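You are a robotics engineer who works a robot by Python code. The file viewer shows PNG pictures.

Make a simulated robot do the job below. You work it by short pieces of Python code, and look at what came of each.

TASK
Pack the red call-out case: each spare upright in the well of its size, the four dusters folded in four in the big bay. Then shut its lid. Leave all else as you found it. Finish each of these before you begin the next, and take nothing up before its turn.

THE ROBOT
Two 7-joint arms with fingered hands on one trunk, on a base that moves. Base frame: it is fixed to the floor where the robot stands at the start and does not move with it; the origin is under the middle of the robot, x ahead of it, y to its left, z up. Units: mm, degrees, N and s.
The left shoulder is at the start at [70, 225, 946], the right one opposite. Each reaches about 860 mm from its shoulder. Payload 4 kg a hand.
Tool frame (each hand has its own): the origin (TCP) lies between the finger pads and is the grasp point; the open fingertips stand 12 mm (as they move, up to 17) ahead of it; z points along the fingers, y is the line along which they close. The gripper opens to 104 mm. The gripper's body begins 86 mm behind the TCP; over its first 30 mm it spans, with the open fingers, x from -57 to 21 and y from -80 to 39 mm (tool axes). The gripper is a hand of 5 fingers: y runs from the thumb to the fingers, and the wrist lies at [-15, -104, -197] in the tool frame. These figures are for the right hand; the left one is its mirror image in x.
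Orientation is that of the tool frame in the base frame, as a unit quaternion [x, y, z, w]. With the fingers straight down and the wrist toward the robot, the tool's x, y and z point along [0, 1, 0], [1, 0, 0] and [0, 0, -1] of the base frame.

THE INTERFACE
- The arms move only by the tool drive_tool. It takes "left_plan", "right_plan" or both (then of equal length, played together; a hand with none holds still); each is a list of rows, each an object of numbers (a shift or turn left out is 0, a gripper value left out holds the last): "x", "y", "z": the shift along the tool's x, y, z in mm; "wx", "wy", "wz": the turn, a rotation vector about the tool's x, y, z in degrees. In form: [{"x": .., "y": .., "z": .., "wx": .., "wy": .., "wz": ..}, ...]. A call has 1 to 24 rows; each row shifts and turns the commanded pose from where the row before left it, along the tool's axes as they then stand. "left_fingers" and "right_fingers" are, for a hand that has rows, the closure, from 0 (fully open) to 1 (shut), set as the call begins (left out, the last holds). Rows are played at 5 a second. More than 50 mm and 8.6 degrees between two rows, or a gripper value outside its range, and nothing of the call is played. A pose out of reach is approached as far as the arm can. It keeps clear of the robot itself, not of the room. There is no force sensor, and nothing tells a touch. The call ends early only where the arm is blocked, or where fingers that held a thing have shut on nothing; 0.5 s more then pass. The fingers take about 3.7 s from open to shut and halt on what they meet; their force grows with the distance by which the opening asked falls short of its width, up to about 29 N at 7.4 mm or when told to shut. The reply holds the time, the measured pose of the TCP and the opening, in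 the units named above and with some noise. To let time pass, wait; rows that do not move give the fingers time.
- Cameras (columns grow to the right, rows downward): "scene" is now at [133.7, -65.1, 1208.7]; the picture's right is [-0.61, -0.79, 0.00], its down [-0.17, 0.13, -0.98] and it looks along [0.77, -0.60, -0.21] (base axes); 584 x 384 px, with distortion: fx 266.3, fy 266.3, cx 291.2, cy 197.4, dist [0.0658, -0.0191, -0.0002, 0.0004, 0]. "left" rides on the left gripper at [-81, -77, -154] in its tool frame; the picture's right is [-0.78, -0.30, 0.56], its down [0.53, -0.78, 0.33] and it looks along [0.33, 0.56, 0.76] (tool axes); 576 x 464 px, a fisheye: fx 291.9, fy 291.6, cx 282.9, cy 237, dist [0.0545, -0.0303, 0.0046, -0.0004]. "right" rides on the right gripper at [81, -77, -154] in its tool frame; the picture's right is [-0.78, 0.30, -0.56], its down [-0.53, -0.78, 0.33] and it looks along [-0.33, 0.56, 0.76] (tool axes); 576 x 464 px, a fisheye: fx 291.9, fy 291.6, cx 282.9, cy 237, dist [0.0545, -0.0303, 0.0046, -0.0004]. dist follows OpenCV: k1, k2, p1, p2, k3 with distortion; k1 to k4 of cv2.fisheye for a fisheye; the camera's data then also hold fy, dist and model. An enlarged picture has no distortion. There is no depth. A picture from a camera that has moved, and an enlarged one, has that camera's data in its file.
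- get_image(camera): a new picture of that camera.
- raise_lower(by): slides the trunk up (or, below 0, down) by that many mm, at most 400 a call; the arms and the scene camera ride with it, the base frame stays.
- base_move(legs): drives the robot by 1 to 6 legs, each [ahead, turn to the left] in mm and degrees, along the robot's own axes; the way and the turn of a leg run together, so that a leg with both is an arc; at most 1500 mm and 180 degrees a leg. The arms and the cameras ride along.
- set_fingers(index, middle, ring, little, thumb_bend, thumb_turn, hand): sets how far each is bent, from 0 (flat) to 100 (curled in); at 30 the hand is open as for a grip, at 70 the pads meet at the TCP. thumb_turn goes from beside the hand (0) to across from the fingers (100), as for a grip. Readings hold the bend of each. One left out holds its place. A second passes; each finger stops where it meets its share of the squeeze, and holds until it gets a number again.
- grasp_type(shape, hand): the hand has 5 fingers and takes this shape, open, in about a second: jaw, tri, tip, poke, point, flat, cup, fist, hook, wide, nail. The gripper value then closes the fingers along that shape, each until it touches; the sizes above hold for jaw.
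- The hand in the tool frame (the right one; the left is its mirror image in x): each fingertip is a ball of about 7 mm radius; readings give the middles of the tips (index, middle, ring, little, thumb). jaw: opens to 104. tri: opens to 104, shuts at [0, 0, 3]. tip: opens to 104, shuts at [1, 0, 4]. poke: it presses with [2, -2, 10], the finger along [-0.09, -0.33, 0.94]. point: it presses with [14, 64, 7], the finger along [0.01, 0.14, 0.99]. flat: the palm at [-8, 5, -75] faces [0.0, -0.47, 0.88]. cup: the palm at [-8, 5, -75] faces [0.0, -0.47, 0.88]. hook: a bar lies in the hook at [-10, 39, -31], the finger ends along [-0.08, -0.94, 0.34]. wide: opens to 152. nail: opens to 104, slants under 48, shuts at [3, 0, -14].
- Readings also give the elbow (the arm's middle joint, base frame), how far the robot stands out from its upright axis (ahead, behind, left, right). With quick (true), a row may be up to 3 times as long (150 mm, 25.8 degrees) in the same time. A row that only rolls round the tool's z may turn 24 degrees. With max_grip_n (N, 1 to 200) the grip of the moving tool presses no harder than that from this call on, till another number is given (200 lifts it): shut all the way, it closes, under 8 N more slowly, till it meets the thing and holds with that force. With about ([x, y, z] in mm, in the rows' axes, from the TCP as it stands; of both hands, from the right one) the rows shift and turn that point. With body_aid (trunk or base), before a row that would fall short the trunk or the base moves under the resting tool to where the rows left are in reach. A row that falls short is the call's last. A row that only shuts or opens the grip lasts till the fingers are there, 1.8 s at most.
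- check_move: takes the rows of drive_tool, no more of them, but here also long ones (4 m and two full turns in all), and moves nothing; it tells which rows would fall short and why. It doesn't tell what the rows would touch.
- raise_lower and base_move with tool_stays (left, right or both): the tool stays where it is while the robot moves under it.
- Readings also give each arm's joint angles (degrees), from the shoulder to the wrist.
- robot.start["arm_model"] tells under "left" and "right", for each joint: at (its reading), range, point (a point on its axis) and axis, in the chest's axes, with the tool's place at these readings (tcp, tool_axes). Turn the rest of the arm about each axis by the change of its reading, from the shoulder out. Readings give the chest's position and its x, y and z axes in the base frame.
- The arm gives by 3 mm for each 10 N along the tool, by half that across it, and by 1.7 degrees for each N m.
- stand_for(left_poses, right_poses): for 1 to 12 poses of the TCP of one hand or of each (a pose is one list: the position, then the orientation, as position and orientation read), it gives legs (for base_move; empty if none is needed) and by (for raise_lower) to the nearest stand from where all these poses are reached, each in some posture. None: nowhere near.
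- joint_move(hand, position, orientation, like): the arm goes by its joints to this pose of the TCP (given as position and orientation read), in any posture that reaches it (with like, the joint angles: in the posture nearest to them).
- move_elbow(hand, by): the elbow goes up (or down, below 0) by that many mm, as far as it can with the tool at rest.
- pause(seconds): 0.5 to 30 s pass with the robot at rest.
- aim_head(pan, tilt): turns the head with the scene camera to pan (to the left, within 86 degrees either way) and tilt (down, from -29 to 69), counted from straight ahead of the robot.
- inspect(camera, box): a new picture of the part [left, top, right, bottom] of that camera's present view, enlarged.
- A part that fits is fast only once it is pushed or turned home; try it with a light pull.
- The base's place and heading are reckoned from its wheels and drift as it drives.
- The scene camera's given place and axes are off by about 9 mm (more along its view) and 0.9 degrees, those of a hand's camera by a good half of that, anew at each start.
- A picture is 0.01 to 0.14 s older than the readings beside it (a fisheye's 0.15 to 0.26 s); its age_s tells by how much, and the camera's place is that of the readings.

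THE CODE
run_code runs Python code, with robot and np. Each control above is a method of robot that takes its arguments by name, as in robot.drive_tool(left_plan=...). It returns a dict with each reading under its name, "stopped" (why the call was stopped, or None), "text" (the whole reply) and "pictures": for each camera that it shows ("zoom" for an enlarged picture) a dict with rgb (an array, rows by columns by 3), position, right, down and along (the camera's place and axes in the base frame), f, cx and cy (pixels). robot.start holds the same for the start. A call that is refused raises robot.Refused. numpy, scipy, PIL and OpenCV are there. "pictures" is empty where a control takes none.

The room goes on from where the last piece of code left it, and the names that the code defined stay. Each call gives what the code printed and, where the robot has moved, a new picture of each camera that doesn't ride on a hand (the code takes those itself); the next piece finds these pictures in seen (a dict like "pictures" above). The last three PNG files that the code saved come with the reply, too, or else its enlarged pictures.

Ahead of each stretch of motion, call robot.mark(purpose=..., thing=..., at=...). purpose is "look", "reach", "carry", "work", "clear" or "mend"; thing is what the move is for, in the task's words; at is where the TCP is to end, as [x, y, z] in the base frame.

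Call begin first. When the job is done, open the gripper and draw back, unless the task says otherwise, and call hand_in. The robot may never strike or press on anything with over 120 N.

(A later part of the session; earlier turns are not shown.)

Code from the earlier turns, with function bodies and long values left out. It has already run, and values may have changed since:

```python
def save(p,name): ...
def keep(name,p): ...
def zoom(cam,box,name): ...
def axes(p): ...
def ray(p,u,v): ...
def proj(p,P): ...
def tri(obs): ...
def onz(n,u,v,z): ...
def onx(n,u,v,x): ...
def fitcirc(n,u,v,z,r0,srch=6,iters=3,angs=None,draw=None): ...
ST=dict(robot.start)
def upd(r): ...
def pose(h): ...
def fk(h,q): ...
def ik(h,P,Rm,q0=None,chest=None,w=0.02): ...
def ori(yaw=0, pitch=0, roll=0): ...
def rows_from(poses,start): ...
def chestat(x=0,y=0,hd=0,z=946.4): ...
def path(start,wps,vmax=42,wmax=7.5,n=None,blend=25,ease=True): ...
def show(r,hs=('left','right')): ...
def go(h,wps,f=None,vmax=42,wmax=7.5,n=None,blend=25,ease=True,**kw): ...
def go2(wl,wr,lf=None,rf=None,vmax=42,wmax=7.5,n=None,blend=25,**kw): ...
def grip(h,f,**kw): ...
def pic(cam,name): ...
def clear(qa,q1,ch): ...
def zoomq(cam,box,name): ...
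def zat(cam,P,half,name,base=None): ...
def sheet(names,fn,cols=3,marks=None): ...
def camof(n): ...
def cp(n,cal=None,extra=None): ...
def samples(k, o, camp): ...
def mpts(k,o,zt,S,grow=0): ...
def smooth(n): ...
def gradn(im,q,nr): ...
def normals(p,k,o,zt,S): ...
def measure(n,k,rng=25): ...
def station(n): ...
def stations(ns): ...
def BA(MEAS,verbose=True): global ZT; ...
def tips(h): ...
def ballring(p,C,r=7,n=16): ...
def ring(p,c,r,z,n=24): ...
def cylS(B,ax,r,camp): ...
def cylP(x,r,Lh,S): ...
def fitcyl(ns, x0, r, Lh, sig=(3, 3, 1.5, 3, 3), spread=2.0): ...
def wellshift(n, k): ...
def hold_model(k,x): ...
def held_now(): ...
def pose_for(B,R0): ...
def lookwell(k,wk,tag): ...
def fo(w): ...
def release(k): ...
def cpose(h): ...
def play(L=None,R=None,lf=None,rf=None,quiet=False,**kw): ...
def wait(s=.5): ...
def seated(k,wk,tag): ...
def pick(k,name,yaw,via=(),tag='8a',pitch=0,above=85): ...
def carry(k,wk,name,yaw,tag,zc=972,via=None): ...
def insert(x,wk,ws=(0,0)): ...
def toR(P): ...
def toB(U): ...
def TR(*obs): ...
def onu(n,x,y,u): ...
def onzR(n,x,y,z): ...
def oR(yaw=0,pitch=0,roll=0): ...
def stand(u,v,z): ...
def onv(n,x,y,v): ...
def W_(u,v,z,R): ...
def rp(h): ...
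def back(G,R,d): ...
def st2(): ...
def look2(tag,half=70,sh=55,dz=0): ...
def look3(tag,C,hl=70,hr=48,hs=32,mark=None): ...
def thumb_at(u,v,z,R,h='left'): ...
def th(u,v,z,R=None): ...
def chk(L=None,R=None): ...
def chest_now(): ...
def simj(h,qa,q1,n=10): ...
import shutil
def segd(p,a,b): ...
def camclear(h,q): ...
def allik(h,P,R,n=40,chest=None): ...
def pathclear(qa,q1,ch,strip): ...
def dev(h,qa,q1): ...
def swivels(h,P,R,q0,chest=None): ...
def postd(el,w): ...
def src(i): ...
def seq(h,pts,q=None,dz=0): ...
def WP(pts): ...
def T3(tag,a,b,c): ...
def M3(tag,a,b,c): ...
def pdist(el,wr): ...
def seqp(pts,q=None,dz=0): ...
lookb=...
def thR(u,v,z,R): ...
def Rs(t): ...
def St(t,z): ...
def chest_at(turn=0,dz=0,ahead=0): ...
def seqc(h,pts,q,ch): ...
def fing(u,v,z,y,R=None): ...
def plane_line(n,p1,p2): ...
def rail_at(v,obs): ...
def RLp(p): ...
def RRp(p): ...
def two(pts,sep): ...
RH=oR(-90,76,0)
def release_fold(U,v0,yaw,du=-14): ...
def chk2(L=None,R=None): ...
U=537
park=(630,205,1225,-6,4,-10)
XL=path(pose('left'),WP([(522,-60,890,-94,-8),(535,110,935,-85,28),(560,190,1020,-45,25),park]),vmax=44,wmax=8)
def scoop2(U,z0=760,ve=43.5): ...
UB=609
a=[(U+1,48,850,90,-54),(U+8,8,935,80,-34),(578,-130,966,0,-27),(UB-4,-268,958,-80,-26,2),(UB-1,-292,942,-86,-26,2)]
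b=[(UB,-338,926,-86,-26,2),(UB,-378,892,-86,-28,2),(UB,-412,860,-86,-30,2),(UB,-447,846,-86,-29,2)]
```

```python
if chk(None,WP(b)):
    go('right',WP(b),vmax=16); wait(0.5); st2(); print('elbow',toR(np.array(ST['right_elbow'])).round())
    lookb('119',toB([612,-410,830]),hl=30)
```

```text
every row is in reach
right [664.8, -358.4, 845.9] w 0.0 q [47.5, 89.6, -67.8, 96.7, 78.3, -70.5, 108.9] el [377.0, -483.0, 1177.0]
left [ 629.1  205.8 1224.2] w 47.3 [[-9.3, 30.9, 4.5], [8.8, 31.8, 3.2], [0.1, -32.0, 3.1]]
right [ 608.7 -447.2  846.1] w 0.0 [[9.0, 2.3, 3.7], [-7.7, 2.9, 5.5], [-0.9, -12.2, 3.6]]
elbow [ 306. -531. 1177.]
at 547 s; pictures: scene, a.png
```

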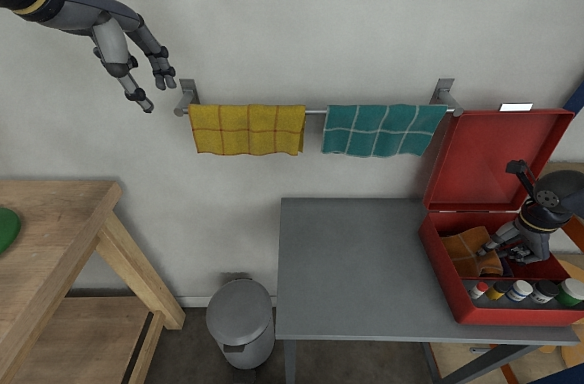

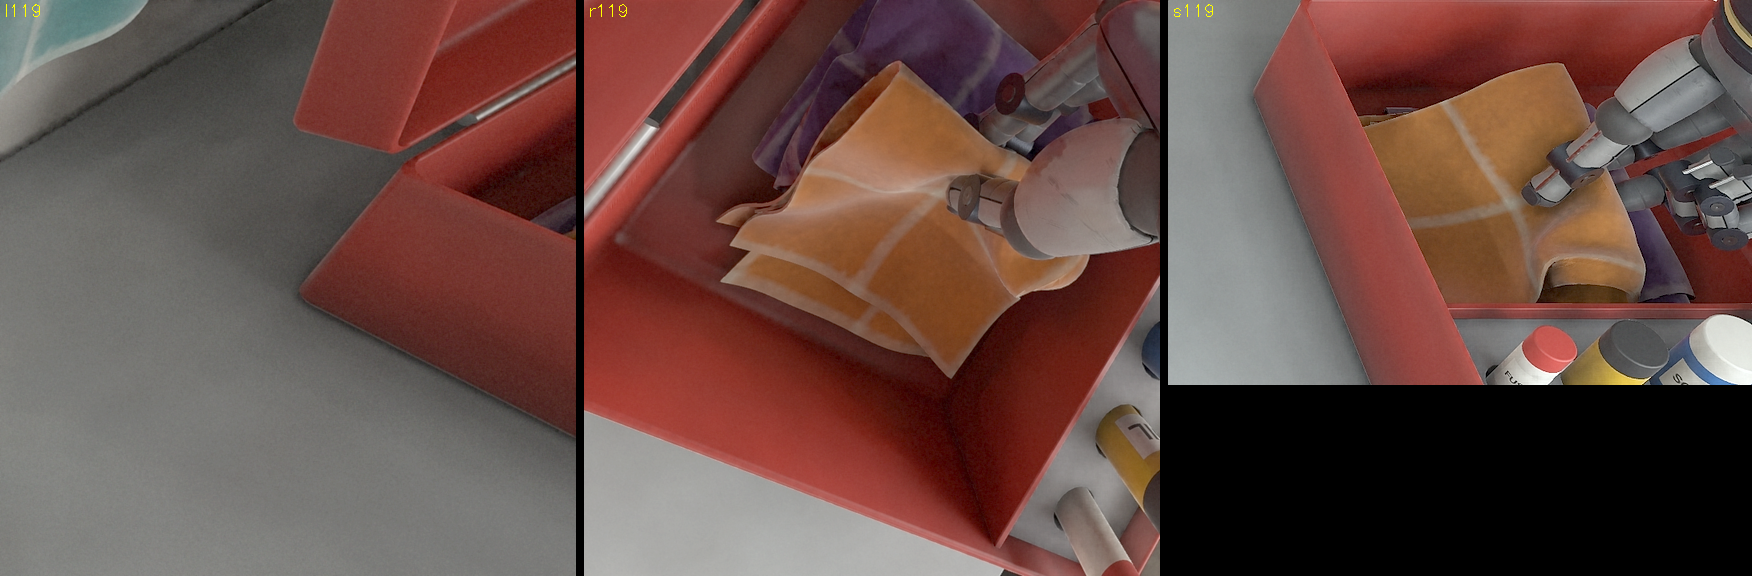

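```python
def release_bay(u,v,z,yaw=-86,roll=2):
    P=[(v-1,0,-28),(v-3,0,-27),(v-7,0,-25),(v-14,1,-22),(v-22,3,-19),(v-30,6,-16),(v-34,14,-15),(v-33,30,-16),(v-29,50,-18),(v-23,68,-20)]
    return WP([(u,vv,z+dz,yaw,p,roll) for vv,dz,p in P])
play(R=WP([(612,-450,845,-86,-29,2),(615,-452,844,-86,-29,2)]))
Y=release_bay(615,-452,844)
robot.mark(purpose='clear',thing='orange duster',at=Y[-1][0].tolist())
if chk(None,Y):
    play(R=Y,rf=fo(24)); wait(0.8); st2()
    lookb('120',toB([612,-415,822]),hl=30,hr=105)
```

```text
right [672.0, -362.3, 843.9] w 0.0 q [47.6, 88.5, -67.6, 94.6, 78.4, -70.6, 107.6] el [381.0, -482.0, 1173.0]
every row is in reach
right [674.5, -384.8, 912.0] w 25.2 q [51.5, 91.9, -61.9, 99.9, 72.5, -82.9, 109.0] el [368.0, -487.0, 1189.0]
left [ 629.2  205.7 1224.2] w 47.3 [[-9.3, 30.9, 4.5], [8.8, 31.8, 3.2], [0.1, -32.0, 3.1]]
right [ 614.5 -475.   911.9] w 25.2 [[8.9, 18.8, 3.4], [-7.7, 19.0, 3.7], [-0.3, -20.4, 3.0]]
at 551 s; pictures: scene, a.png
```

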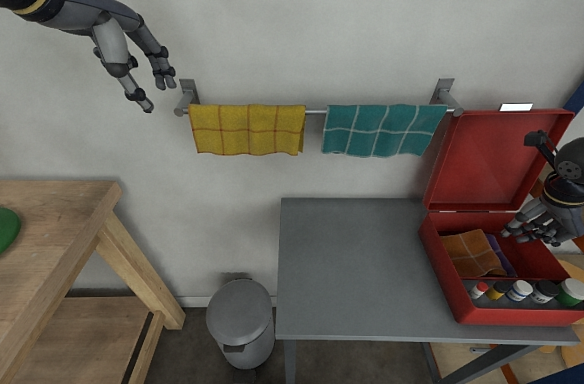

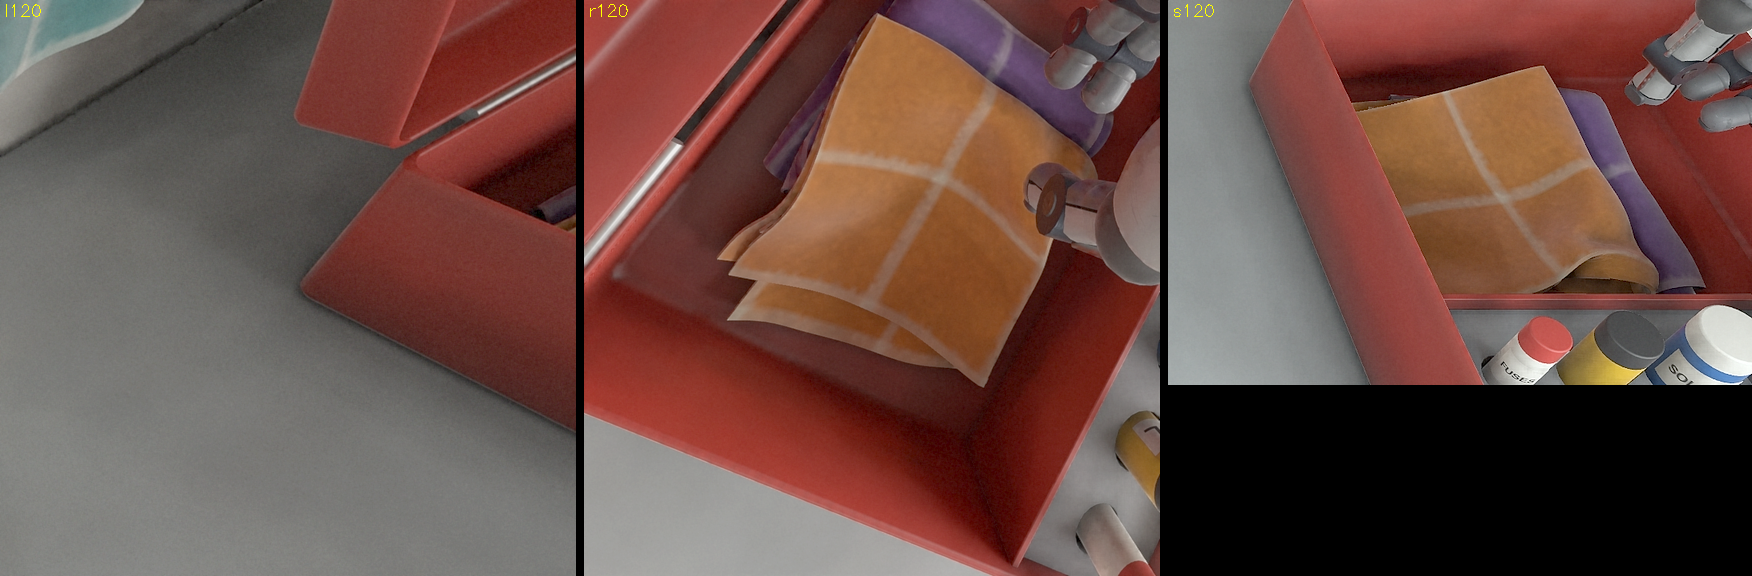

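```python
print('cross',M3('120',None,(358,179),(337,199)),'apex corner',M3('120',None,(293,15),(377,66)),'hem mid',M3('120',None,(233,158),(280,92)),'apex mid',M3('120',None,(407,88),(418,165)),'c1 line',M3('120',None,(457,258),(392,276)))
C=toB([755,100,1085])
zat('scene',C,72,'sa'); zat('left',C,190,'la')
mk={n:[proj(cp(n),[toB([759.3,v,1128]) for v in range(-60,250,10)])] for n in('sa','la')}
sheet(['la','sa'],'a.png',2,mk)
```

```text
cross ([616.0, -434.0, 816.0], [1.1, 1.1]) apex corner ([684.0, -476.0, 840.0], [1.0, 1.0]) hem mid ([669.0, -418.0, 837.0], [1.2, 1.2]) apex mid ([626.0, -477.0, 830.0], [1.5, 1.5]) c1 line ([562.0, -429.0, 832.0], [0.2, 0.2])
at 551 s; pictures: a.png
```

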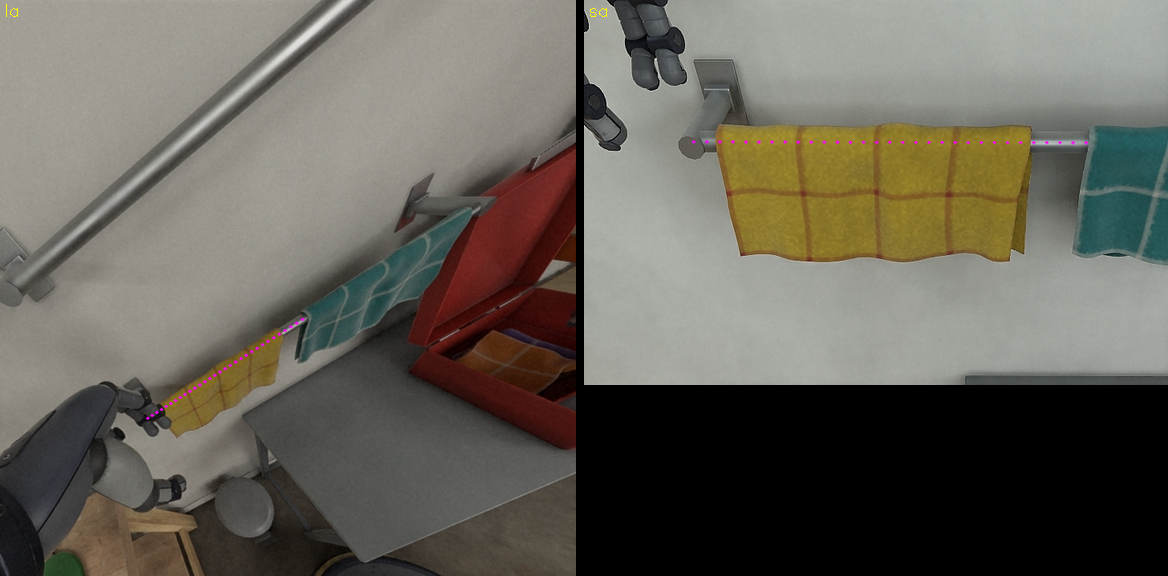

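```python
PIT=0
RR=oR(6,PIT,10);RL=oR(-6,PIT,-10)
GR=toB([759.3,4.5,1125]);GL=toB([759.3,198,1125])
car=[(750,101,1228,0),(715,95,1254,2),(675,75,1225,6),(640,-10,1050,12),(618,-42,925,14)]
lay=[(612,-42,897,15),(592,-42,872,17),(556,-42,848,22),(515,-42,829,28),(500,-42,823,29),(470,-42,835,27)]
wl,wr=two(car+lay,199)
q=seqc('right',[back(GR,RR,3)]+wr,[95,35,-68,90,62,-86,61],chest_at(0,0)); q=seqc('left',[back(GL,RL,3)]+wl,ST['left_joint angles'],chest_at(0,0))
wr=WP([(606,-400,990,-55,-20,4),(600,-170,1130,-8,-4,10)])+[W_(680,-5,1205,RR)]
wl=[W_(680,205,1205,RL)]
XR=path(pose('right'),wr,vmax=44,wmax=8.2); XL=path(pose('left'),wl,n=len(XR)); print(len(XR))
robot.mark(purpose='reach',thing='yellow duster',at=GR.tolist())
if chk(XL,XR):
    play(L=XL,R=XR,lf=fo(48),rf=fo(48)); wait()
    Cr=toB([759.5,-30,1128]);Cl=toB([759.5,222,1128])
    zat('left',Cr,45,'la');zat('right',Cl,45,'ra');zat('scene',Cr,14,'sa');zat('scene',Cl,14,'sb')
    mk={n:[proj(cp(n),[toB([759.3,v,1128]) for v in range(-80,250,10)])] for n in('sa','la','ra','sb')}
    sheet(['la','sa','ra','sb'],'a.png',2,mk)
```

```text
[ 759.    4. 1128.] q [ 92.  33. -69.  88.  63. -85.  60.] e 0.0 el [ 532. -313. 1203.] wr [ 661.  -56. 1320.] post 310
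[ 750.    1. 1228.] q [102.  29. -66.  80.  69. -93.  56.] e 0.0 el [ 530. -293. 1256.] wr [ 651.  -58. 1420.] post 325
[ 715.   -4. 1254.] q [105.  31. -64.  87.  70. -97.  60.] e 0.0 el [ 524. -307. 1268.] wr [ 609.  -64. 1442.] post 314
[ 675.  -24. 1225.] q [101.  39. -63. 104.  69. -98.  69.] e 0.0 el [ 513. -348. 1246.] wr [ 556.  -84. 1405.] post 278
[ 640. -110. 1050.] q [ 80.  65. -72. 133.  48. -78.  80.] e 0.0 el [ 429. -466. 1164.] wr [ 502. -169. 1216.] post 139
[ 618. -141.  925.] q [ 62.  73. -82. 136.  19. -64.  91.] e 0.0 el [ 383. -494. 1132.] wr [ 474. -200. 1086.] post 104
[ 612. -142.  897.] q [ 57.  72. -85. 135.  11. -63.  95.] e 0.0 el [ 382. -492. 1121.] wr [ 465. -200. 1055.] post 106
[ 592. -141.  872.] q [ 51.  71. -87. 137.  -1. -64. 101.] e 0.0 el [ 377. -492. 1109.] wr [ 440. -200. 1025.] post 106
[ 556. -142.  848.] q [ 42.  70. -92. 139. -20. -70. 109.] e 0.0 el [ 367. -492. 1088.] wr [ 390. -199.  987.] post 108
[ 515. -141.  829.] q [ 33.  67. -97. 139. -40. -79. 116.] e 0.0 el [ 356. -486. 1061.] wr [ 335. -197.  950.] post 115
[ 500. -142.  823.] q [ 31.  66. -99. 138. -44. -81. 117.] e 0.0 el [ 352. -484. 1053.] wr [ 318. -197.  940.] post 118
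[ 470. -142.  835.] q [  28.   67. -101.  143.  -46.  -84.  114.] e 0.0 el [ 344. -488. 1054.] wr [ 292. -197.  959.] post 117
[ 759.  199. 1128.] q [ 120.   20. -120.   68.  117.  -48.   26.] e 0.0 el [ 376.  381. 1334.] wr [ 661.  258. 1320.] post 
[ 750.  200. 1228.] q [ 126.   18. -115.   58.  122.  -60.   21.] e 0.0 el [ 364.  365. 1365.] wr [ 651.  260. 1420.] post 
[ 715.  194. 1254.] q [ 132.   23. -116.   69.  120.  -58.   27.] e 0.0 el [ 333.  384. 1387.] wr [ 609.  254. 1442.] post 
[ 675.  174. 1225.] q [ 138.   28. -120.   89.  112.  -48.   42.] e 0.0 el [ 299.  408. 1399.] wr [ 556.  234. 1405.] post 
[ 640.   90. 1050.] q [ 115.   27. -113.  113.   55.  -50.   93.] e 0.0 el [ 368.  414. 1307.] wr [ 502.  149. 1216.] post 
[618.  57. 925.] q [  96.   21. -115.  114.   27.  -58.  109.] e 0.0 el [ 408.  393. 1211.] wr [ 474.  116. 1086.] post 
[612.  58. 897.] q [  92.   21. -117.  114.   21.  -59.  111.] e 0.0 el [ 410.  392. 1187.] wr [ 465.  116. 1055.] post 
[592.  57. 872.] q [  87.   21. -119.  116.   12.  -64.  115.] e 0.0 el [ 408.  393. 1161.] wr [ 440.  116. 1025.] post 
[556.  58. 848.] q [  81.   21. -122.  121.   -1.  -73.  120.] e 0.0 el [ 402.  394. 1124.] wr [390. 115. 987.] post 
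[515.  57. 829.] q [  73.   20. -127.  124.  -15.  -85.  124.] e 0.0 el [ 394.  387. 1083.] wr [335. 113. 950.] post 
[500.  58. 823.] q [  71.   20. -128.  125.  -19.  -88.  124.] e 0.0 el [ 391.  385. 1072.] wr [318. 113. 940.] post 
[470.  57. 835.] q [  71.   20. -129.  131.  -17.  -92.  123.] e 0.0 el [ 390.  386. 1071.] wr [292. 113. 959.] post 
16
every row is in reach
left [644.7, 297.9, 1204.5] w 47.3 q [134.0, 29.0, -120.3, 83.3, 117.7, -52.9, 32.4] el [248.0, 454.0, 1384.0]
right [673.6, 89.6, 1205.7] w 47.8 q [95.9, 33.4, -58.6, 99.2, 67.5, -101.4, 66.5] el [567.0, -242.0, 1225.0]
at 555 s; pictures: scene, a.png
```

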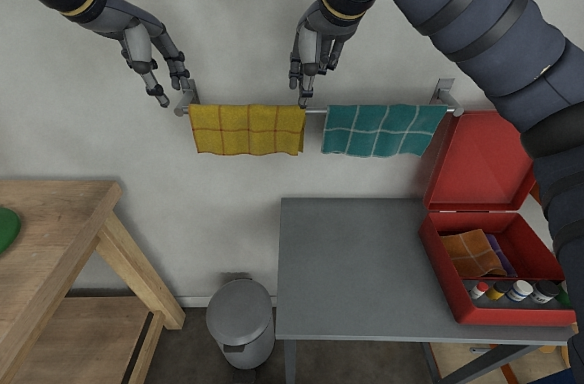

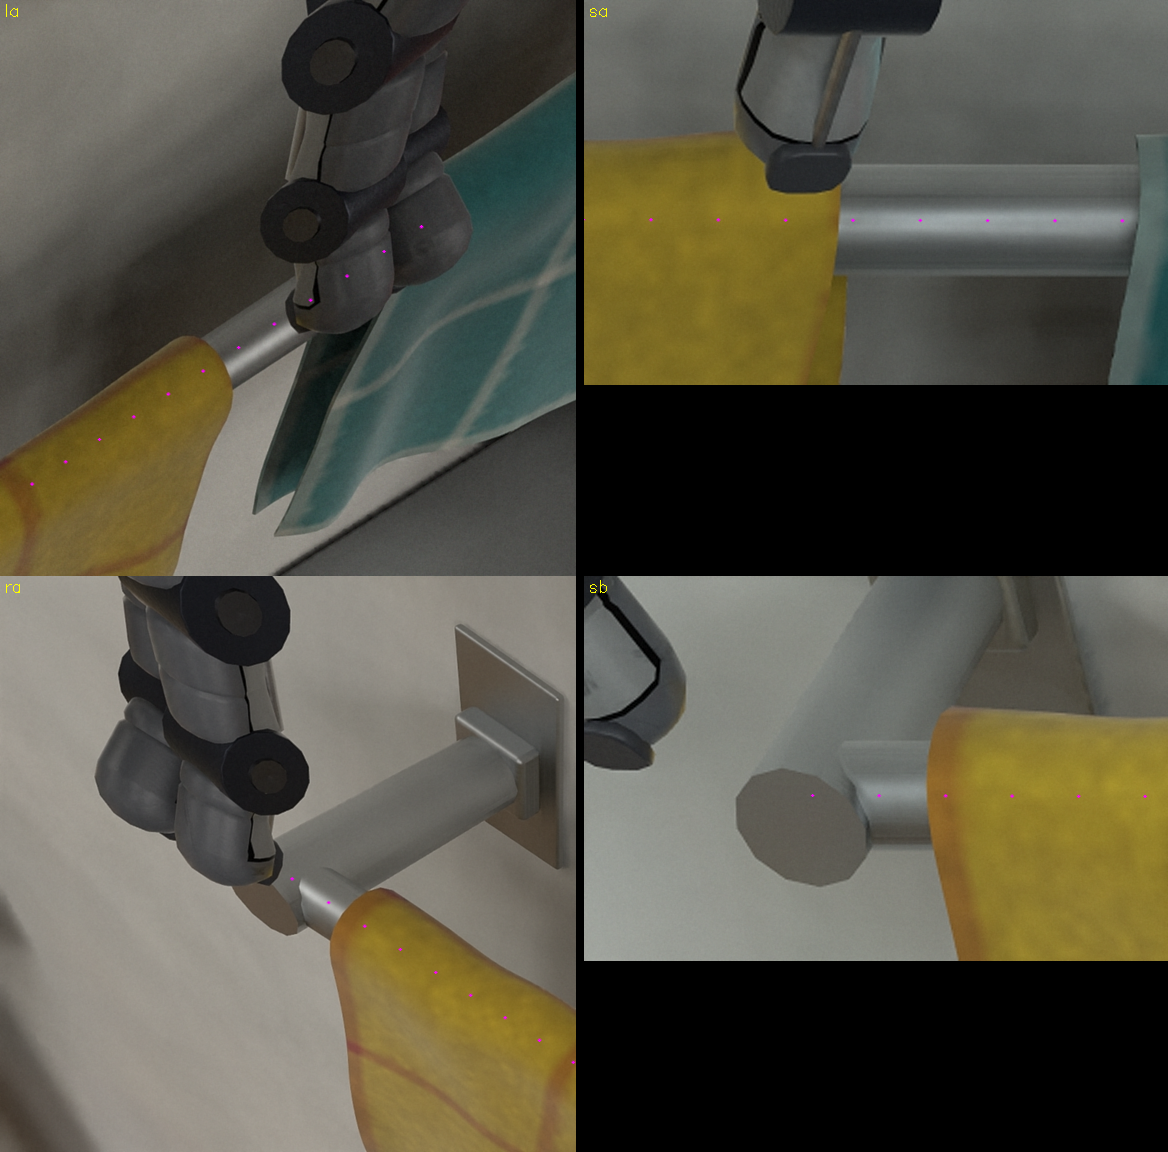

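```python
def rail_pick(vl,vr,z,RL,RR,tag):
    GR=toB([759.3,vr,z-3]);GL=toB([759.3,vl,z-3])
    wl=[back(GL,RL,62),back(GL,RL,35),back(GL,RL,3)];wr=[back(GR,RR,62),back(GR,RR,35),back(GR,RR,3)]
    XL=path(pose('left'),wl,vmax=20,blend=15);XR=path(pose('right'),wr,n=len(XL),vmax=20,blend=15)
    if not chk(XL,XR): return False
    play(L=XL,R=XR)
    r=upd(robot.drive_tool(left_plan=[{'x':0}],right_plan=[{'x':0}],left_fingers=1.,right_fingers=1.,max_grip_n=4)); wait()
    st2(); look2(tag); shutil.copy('a.png','b.png'); return True
def slide_up():
    d=toB([-.03,0,1.0]); pl,Rl=pose('left');pr,Rr=pose('right')
    S=[2,4,6,8,10,12,14,16,18,20,23,26,29,32,35,38]
    play(L=[(pl+d*s,Rl) for s in S],R=[(pr+d*s,Rr) for s in S]); wait(); st2()
if rail_pick(200,5,1128,RL,RR,'121'):
    robot.mark(purpose='carry',thing='yellow duster',at=toB([500,-142,823]).tolist())
    slide_up(); look2('122')
```

```text
every row is in reach
left [724.1, 304.3, 1127.5] w 47.3 q [119.6, 20.5, -120.0, 67.7, 116.5, -47.3, 26.1] el [319.0, 431.0, 1337.0]
right [751.9, 109.8, 1127.9] w 47.8 q [88.0, 31.5, -63.6, 88.0, 59.5, -88.3, 58.8] el [572.0, -229.0, 1189.0]
left [ 760.6  200.9 1127.3] w 10.4 [[-9.4, 15.0, 5.5], [7.7, 8.2, 5.1], [0.1, -17.9, 2.6]]
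right [ 761.4    4.1 1127.3] w 2.6 [[10.7, 12.2, 6.1], [-9.0, 7.7, 5.0], [0.1, -16.3, 4.0]]
left [721.9, 303.7, 1166.5] w 9.1 q [121.4, 20.0, -117.1, 64.6, 117.8, -52.5, 24.5] el [316.0, 426.0, 1347.0]
right [749.8, 108.7, 1167.2] w 1.6 q [91.8, 30.0, -61.8, 85.2, 61.5, -91.6, 57.0] el [572.0, -220.0, 1208.0]
left [ 757.6  200.3 1166.2] w 9.1 [[-8.1, 8.1, 2.8], [9.1, 4.4, 2.9], [-0.2, -11.5, 2.2]]
right [ 758.2    3.3 1166.5] w 1.6 [[8.9, 5.8, 3.5], [-8.5, 6.0, 3.7], [-0.1, -9.0, 3.1]]
at 565 s; pictures: scene, b.png, a.png
```

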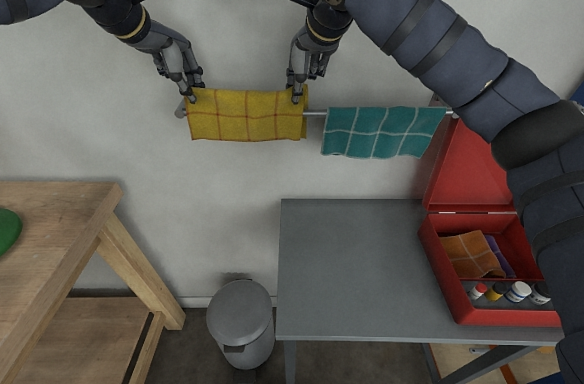

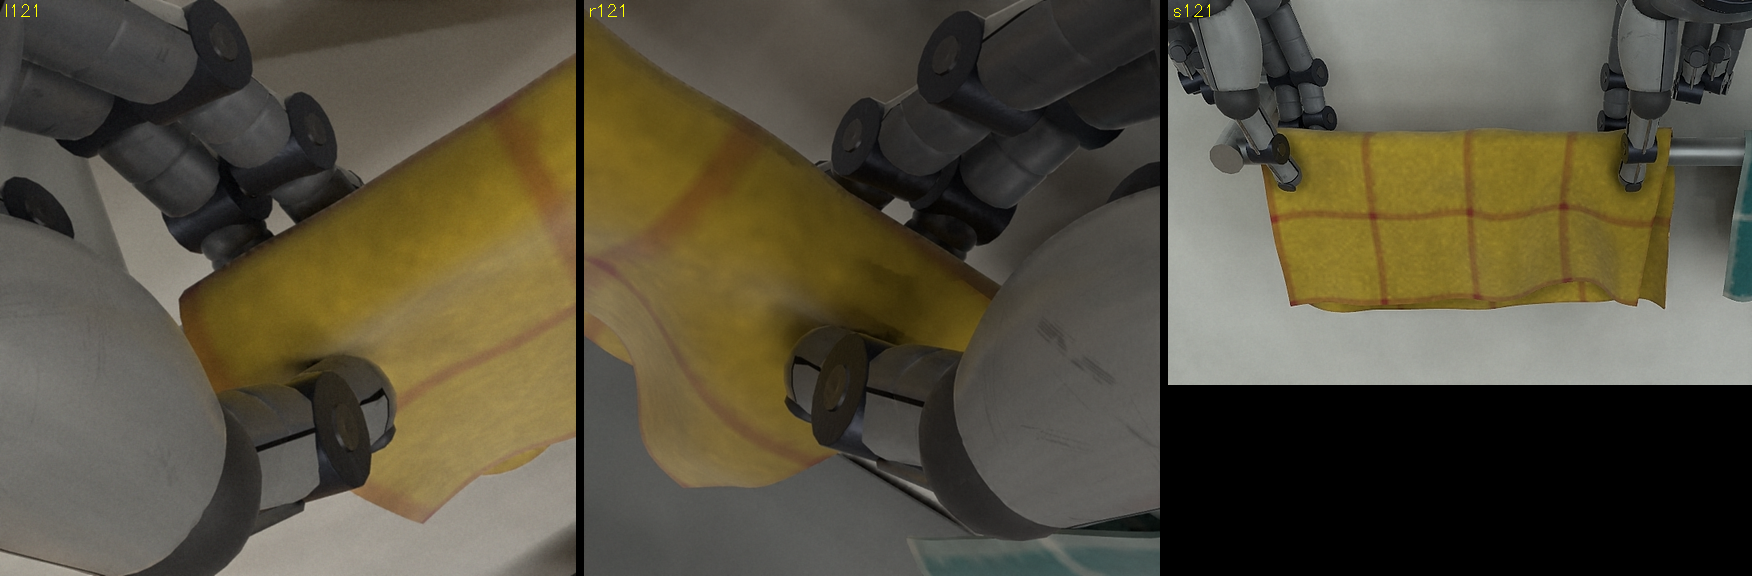

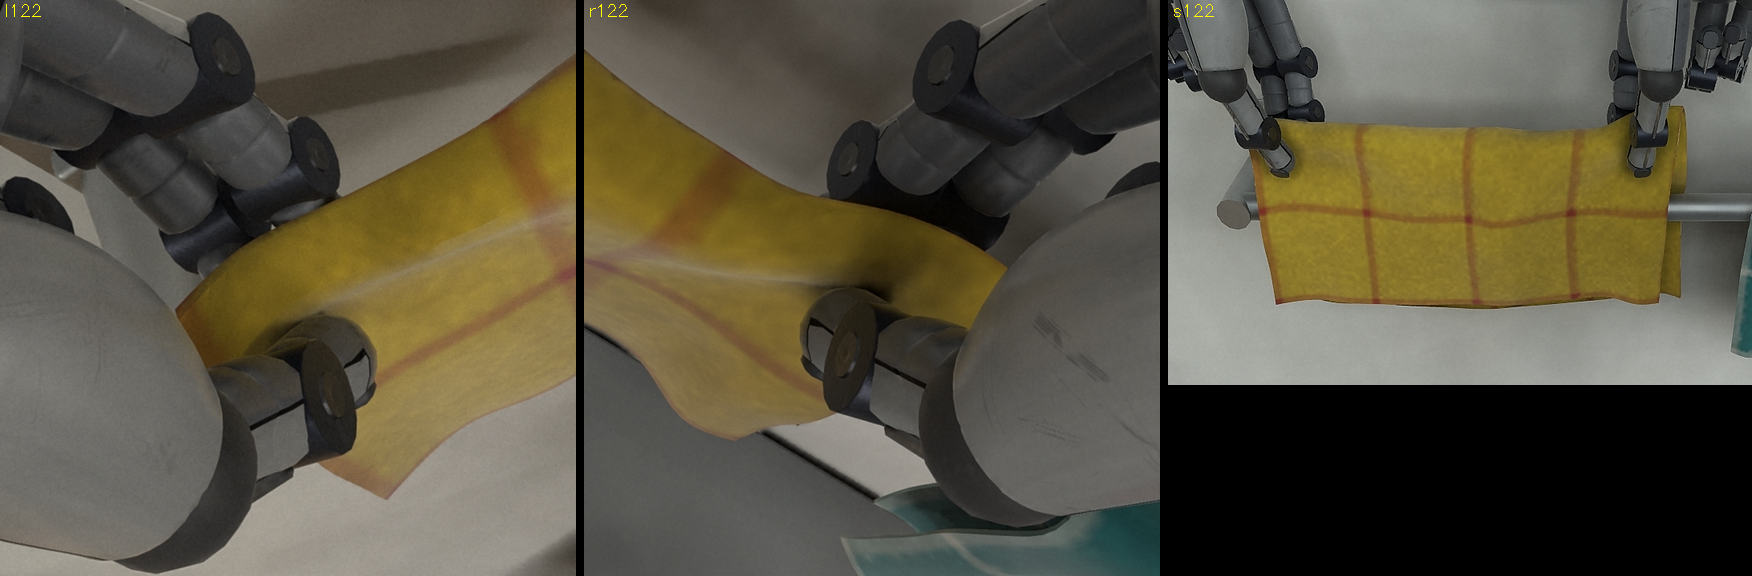

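```python
SEP=200
car=[(752,101,1228,0),(718,97,1256,2),(675,78,1225,6),(645,-10,1050,10),(640,-42,925,12),(636,-42,899,13)]
lay=[(608,-42,885,15),(578,-42,863,19),(545,-42,843,23),(515,-42,829,27),(502,-42,823,29)]
wl,wr=two(car,SEP); ll,lr=two(lay,SEP); el_,er_=two([(475,-42,833,27)],SEP)
if chk(wl+ll+el_,wr+lr+er_):
    go2(wl,wr,lf=1,rf=1,vmax=30,max_grip_n=8,blend=30); wait(0.5)
    st2(); look2('123',half=150,sh=65,dz=50)
```

```text
every row is in reach
left [622.1, 146.5, 898.6] w 7.3 q [99.9, 15.9, -124.4, 108.4, 25.7, -50.9, 116.7] el [365.0, 421.0, 1231.0]
right [649.6, -51.8, 897.8] w 0.0 q [50.1, 69.8, -72.5, 130.3, 18.7, -60.5, 86.2] el [447.0, -430.0, 1107.0]
left [636.3  58.3 899. ] w 7.3 [[-8.1, 6.6, 2.7], [8.3, 3.8, 4.0], [-0.7, -9.1, 1.3]]
right [ 636.3 -141.8  898.6] w 0.0 [[7.9, 4.4, 4.3], [-8.7, 3.5, 5.2], [-0.5, -8.4, 3.1]]
at 570 s; pictures: scene, a.png
```

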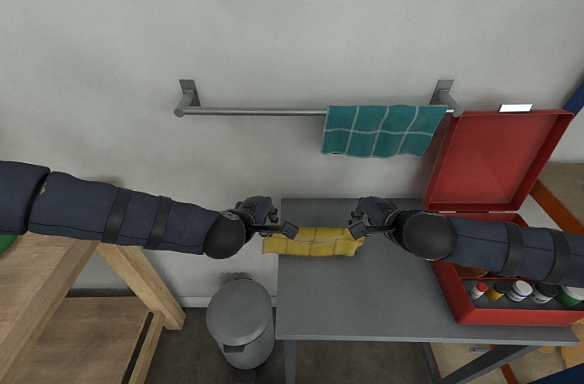

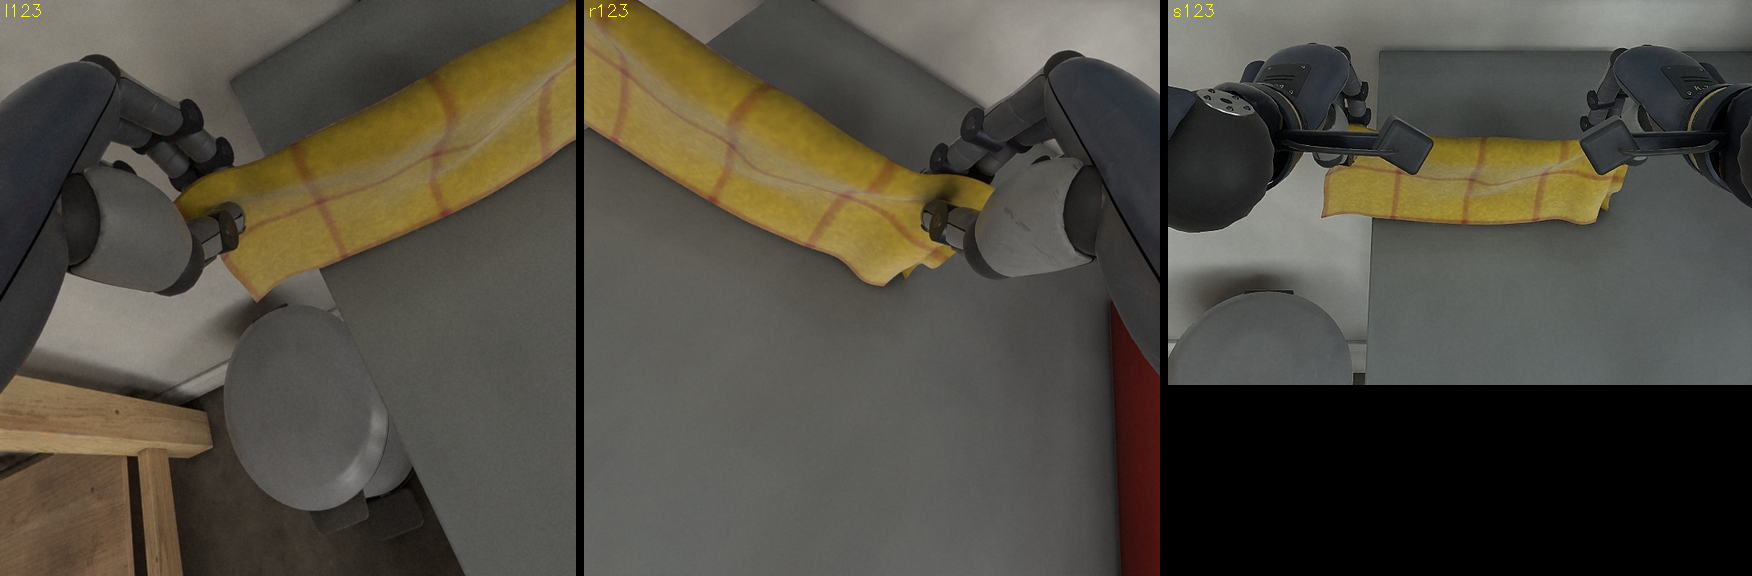

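```python
print(M3('123',(445,216),(130,200),(297,222)),M3('123',None,(228,246),(369,218)),M3('123',None,(300,286),(420,222)))
lay=[(605,-42,890,15),(572,-42,872,19),(542,-42,848,23),(515,-42,830,27),(500,-42,823,29)]
ll,lr=two(lay,SEP)
go2(ll,lr,vmax=16,wmax=5); wait(); st2(); look2('124',half=130,sh=62,dz=0)
```

```text
([624.0, -38.0, 799.0], [1.5, 1.1, 0.6]) ([626.0, -100.0, 803.0], [0.1, 0.1]) ([630.0, -150.0, 792.0], [3.5, 3.5])
left [486.4, 127.5, 823.4] w 7.3 q [70.0, 21.1, -127.1, 124.9, -18.9, -86.9, 122.8] el [328.0, 439.0, 1068.0]
right [515.4, -69.4, 823.2] w 0.0 q [20.2, 65.9, -87.6, 138.1, -45.5, -78.3, 113.9] el [396.0, -437.0, 1043.0]
left [499.6  58.4 823.5] w 7.3 [[-8.1, 6.6, 2.7], [8.3, 3.8, 4.0], [-0.7, -9.1, 1.3]]
right [ 500.9 -140.8  823.2] w 0.0 [[7.9, 4.4, 4.3], [-8.7, 3.5, 5.2], [-0.5, -8.4, 3.1]]
at 574 s; pictures: scene, a.png
```

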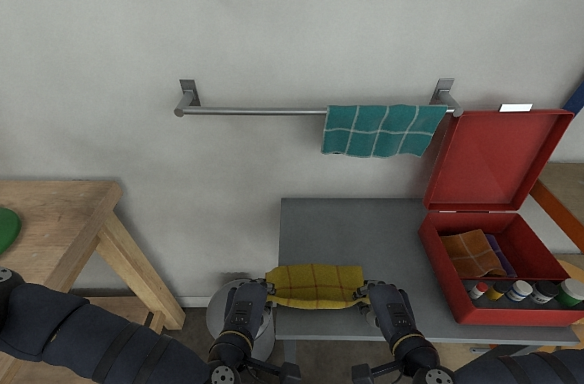

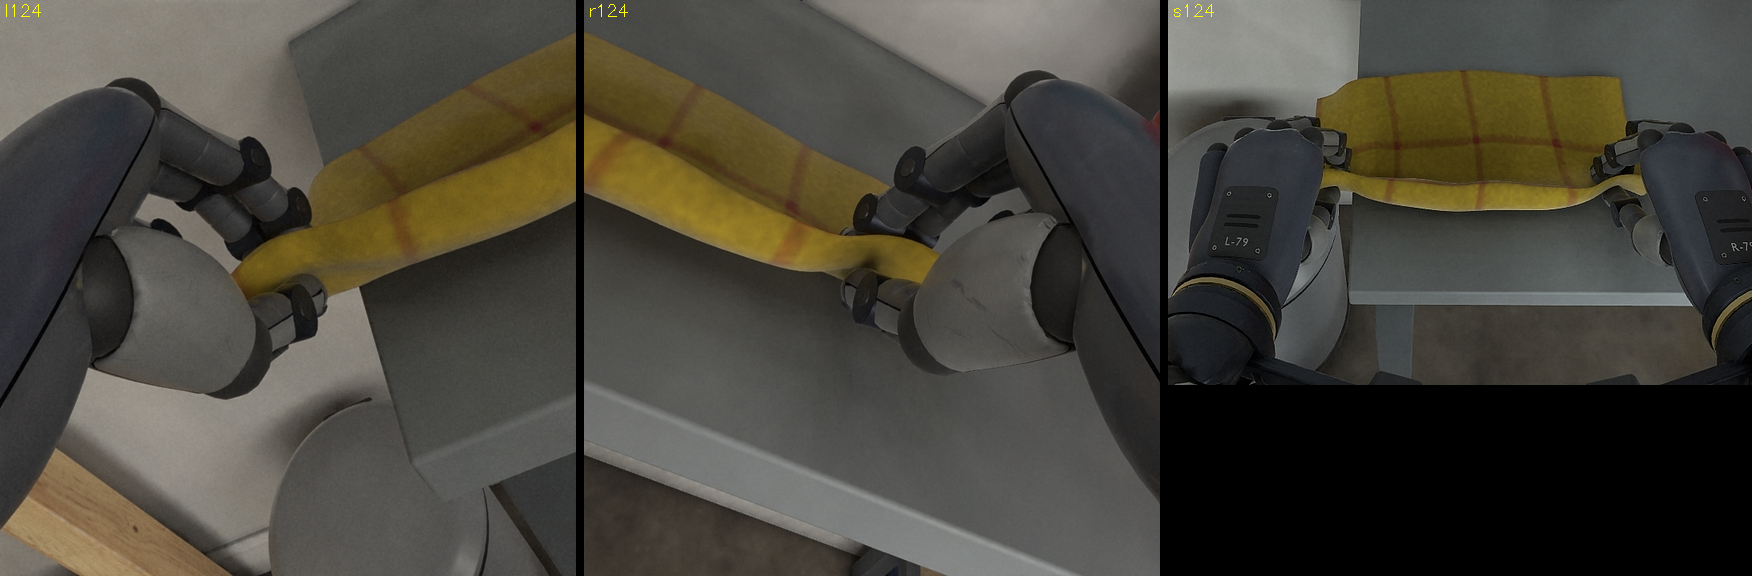

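```python
robot.mark(purpose='clear',thing='yellow duster',at=toB([475,-142,860]).tolist())
rl,rr=two([(498,-42,824,29),(496,-42,825,29),(492,-42,826,29),(487,-42,827,29),(481,-42,829,28),(476,-42,834,26),(474,-42,846,23),(476,-42,864,19)],SEP)
wl=WP([(500,110,885,-30,25,-6),(530,150,836,-70,42)]); wr=WP([(530,-175,925,25,10,8),(590,-216,960,57,5,5)])
XL=rl+path(rl[-1],wl,vmax=36,wmax=8);XR=rr+path(rr[-1],wr,vmax=36,wmax=8)
print(len(XL),len(XR))
if chk(XL,XR):
    play(L=XL,R=XR,lf=fo(34),rf=fo(34)); wait(); st2()
    look3('125',toB([535,-40,800]),hl=110,hr=110,hs=58)
```

```text
18 17
right hand would fall short: row 7, 8, 9, 10, 11, 12, 13, 14 (row 7: joint 4 at its end (1 is at the shoulder); short by 10.0 mm and 2.0 degrees; another posture of the arm reaches the last pose; with body_aid the robot looks for a place from which the rows are in reach)
at 574 s; pictures: scene
```

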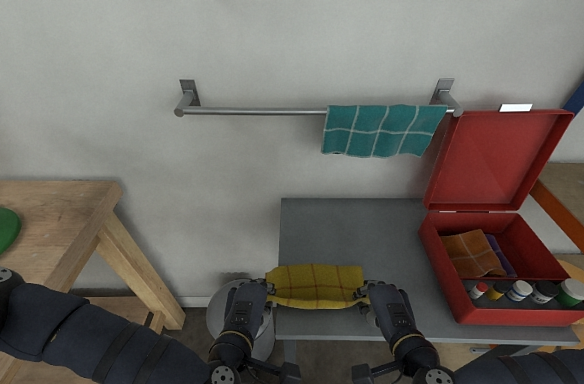

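```python
rr2=rr[:6]+WP([(476,-150,843,7,27,10),(486,-168,852,10,27,10)])
wr=WP([(540,-200,872,28,22,8),(590,-216,930,48,12,6),(592,-216,960,57,5,5)])
XR=rr2+path(rr2[-1],wr,vmax=30,wmax=8)
if chk(XL,XR):
    play(L=XL,R=XR,lf=fo(34),rf=fo(34)); wait(); st2()
    look3('125',toB([535,-40,800]),hl=110,hr=110,hs=58)
```

```text
right hand would fall short: row 7 (row 7: joint 4 at its end (1 is at the shoulder); short by 4.0 mm and 0.0 degrees; another posture of the arm reaches the last pose; with body_aid the robot looks for a place from which the rows are in reach)
at 574 s; pictures: scene
```

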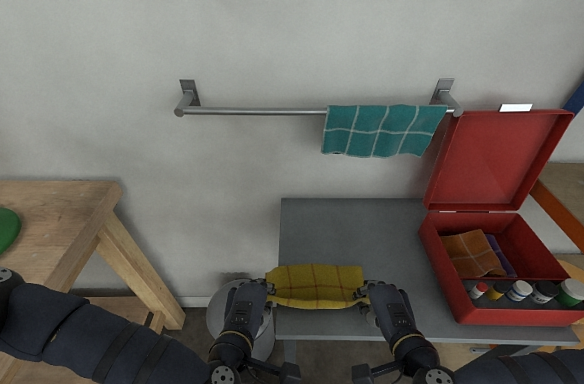

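```python
rr2=rr[:5]+WP([(477,-143,835,6,29,10),(478,-152,843,8,31,10),(489,-170,852,11,31,10)])
XR=rr2+path(rr2[-1],wr,vmax=30,wmax=8)
if chk(XL,XR):
    play(L=XL,R=XR,lf=fo(34),rf=fo(34)); wait(); st2()
    look3('125',toB([535,-40,800]),hl=110,hr=110,hs=58)
```

```text
every row is in reach
left [503.9, 222.6, 835.7] w 35.1 q [25.8, 45.5, -50.2, 95.6, -47.7, 43.4, 88.5] el [124.0, 493.0, 973.0]
right [615.9, -131.2, 959.8] w 33.3 q [-26.0, 139.7, -15.7, 119.4, 44.1, 23.4, 59.8] el [438.0, -342.0, 1400.0]
left [530.  149.9 835.6] w 35.1 [[-9.2, 24.4, 4.3], [8.3, 23.7, 3.9], [-0.2, -25.8, 2.9]]
right [ 591.7 -215.7  959.8] w 33.3 [[9.0, 23.6, 4.0], [-9.2, 24.6, 4.0], [-0.1, -24.9, 3.1]]
at 579 s; pictures: scene, a.png
```

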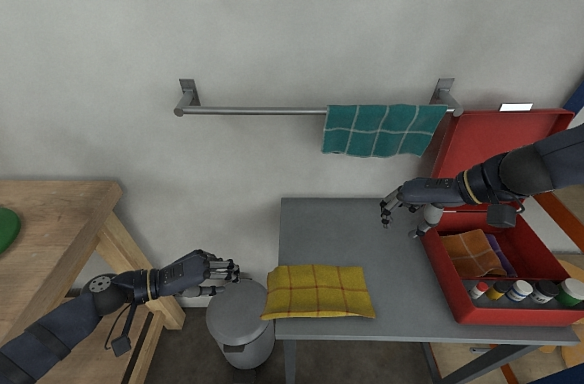

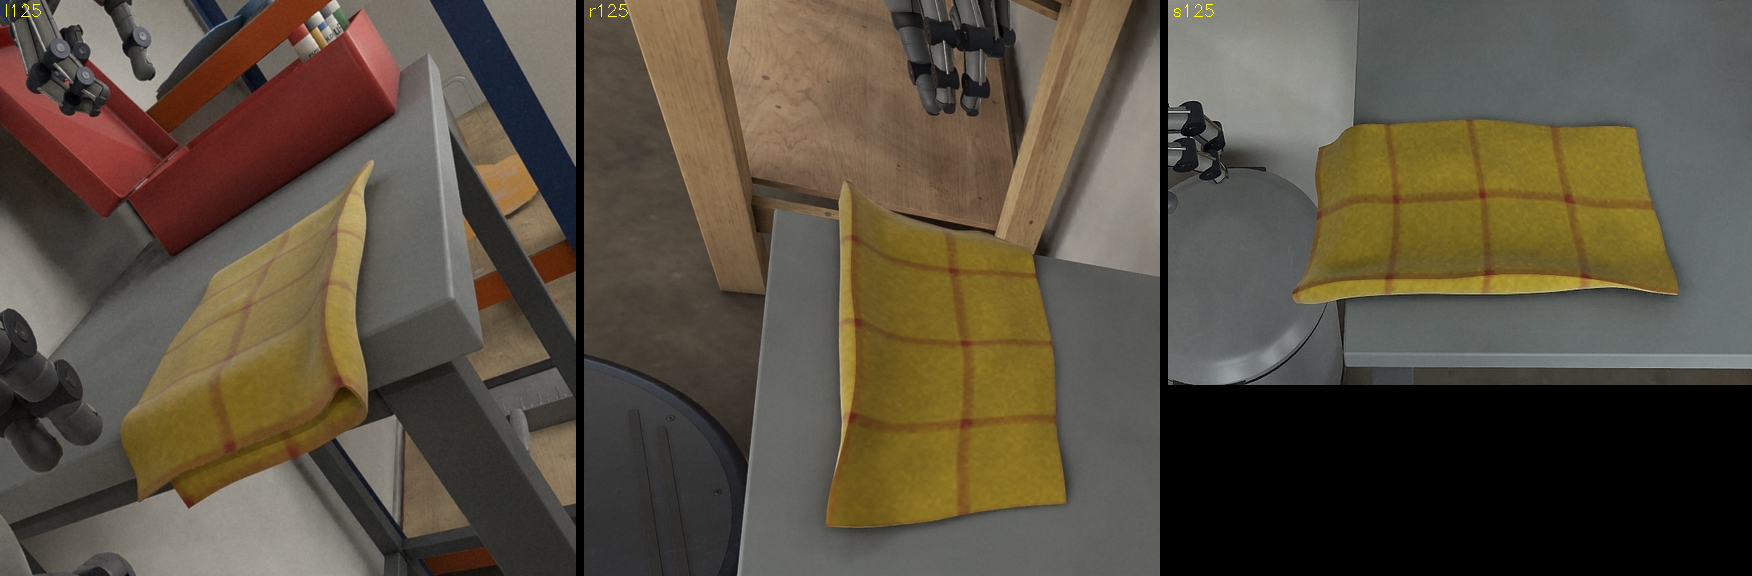

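```python
print('right end: hem',M3('125',(213,273),(482,502),(467,128)),'c1',M3('125',(373,161),(243,525),(509,293)))
print('left end: c1',M3('125',(362,415),(262,181),(126,297)),'mid',M3('125',(230,447),(366,234),(152,215)),'top hem',M3('125',(138,500),None,(150,148)))
print('cross',M3('125',(232,357),(369,271),(229,199)),M3('125',(250,304),(381,343),(314,196)),M3('125',(268,261),(382,424),(400,200)),'c1 line',M3('125',(330,287),(272,322),(321,273)))
for v in (50,56): print(onv('l125',189,507,v).round(),onv('l125',296,455,v).round())
print(toR(np.array(ST['right_elbow'])))
```

```text
right end: hem ([593.0, -166.0, 800.0], [2.5, 1.3, 1.4]) c1 ([468.0, -169.0, 810.0], [0.9, 0.7, 0.8])
left end: c1 ([470.0, 80.0, 791.0], [2.8, 3.0, 3.1]) mid ([533.0, 62.0, 782.0], [2.6, 3.7, 3.1]) top hem ([585.0, 70.0, 779.0], [0.6, 0.6])
cross ([534.0, 10.0, 801.0], [1.4, 0.4, 1.1]) ([537.0, -50.0, 801.0], [1.6, 1.5, 1.2]) ([535.0, -110.0, 802.0], [1.0, 1.2, 1.5]) c1 line ([485.0, -44.0, 796.0], [8.1, 8.3, 7.0])
[579.  50. 754.] [514.  50. 763.]
[574.  56. 758.] [511.  56. 767.]
[ 386.14 -399.63 1400.  ]
at 579 s; pictures: none, as the robot has not moved
```

```python
def scoop1(U,zlow,vp=56.5):
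    a=[th(U-2,118,zlow+8),th(U,90,zlow+1)]
    X=[th(U,76,zlow),th(U,64,zlow),th(U,53,zlow),th(U,45,zlow+1),th(U,42,zlow+5),th(U,43,752),th(U,48,757.5),th(U,53,762.5),th(U,58,769),th(U,60,775),th(U,61.5,779)]
    if not chk(a+X+[W_(U,vp,805,RH)]): return False
    play(L=path(pose('left'),a,vmax=28,wmax=7),lf=fo(66))
    play(L=X); p=rp('left')
    X=[W_(U,p[1]+(vp-p[1])*min(i/6,1),p[2]+(805-p[2])*min(max(i-1,0)/8,1),RH) for i in range(1,14)]
    play(L=X,lf=1,max_grip_n=9); wait(); st2(); return True
U=531
robot.mark(purpose='reach',thing='yellow duster',at=toB([U,56.5,805]).tolist())
if scoop1(U,740):
    look3('126',toB([U,55,800]),hl=80,hr=50,hs=36)
```

```text
every row is in reach
left [513.9, 154.7, 782.6] w 64.5 q [32.6, 10.0, -47.7, 32.4, -31.0, 98.9, 56.2] el [253.0, 347.0, 917.0]
left [518.3, 127.2, 821.2] w 64.5 q [28.9, 13.7, -47.2, 50.2, -30.2, 87.9, 62.4] el [227.0, 360.0, 908.0]
left [518.3, 129.4, 807.1] w 0.0 q [29.8, 12.0, -47.5, 44.6, -30.4, 91.0, 60.2] el [235.0, 353.0, 909.0]
left [531.3  56.  807.6] w 0.0 [[-9.9, 0.4, 4.5], [7.7, 3.8, 6.8], [-0.1, -11.4, 4.3]]
right [ 591.6 -215.6  959.9] w 33.3 [[9.0, 23.6, 4.0], [-9.2, 24.6, 4.0], [-0.1, -24.9, 3.1]]
at 587 s; pictures: scene, a.png
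```

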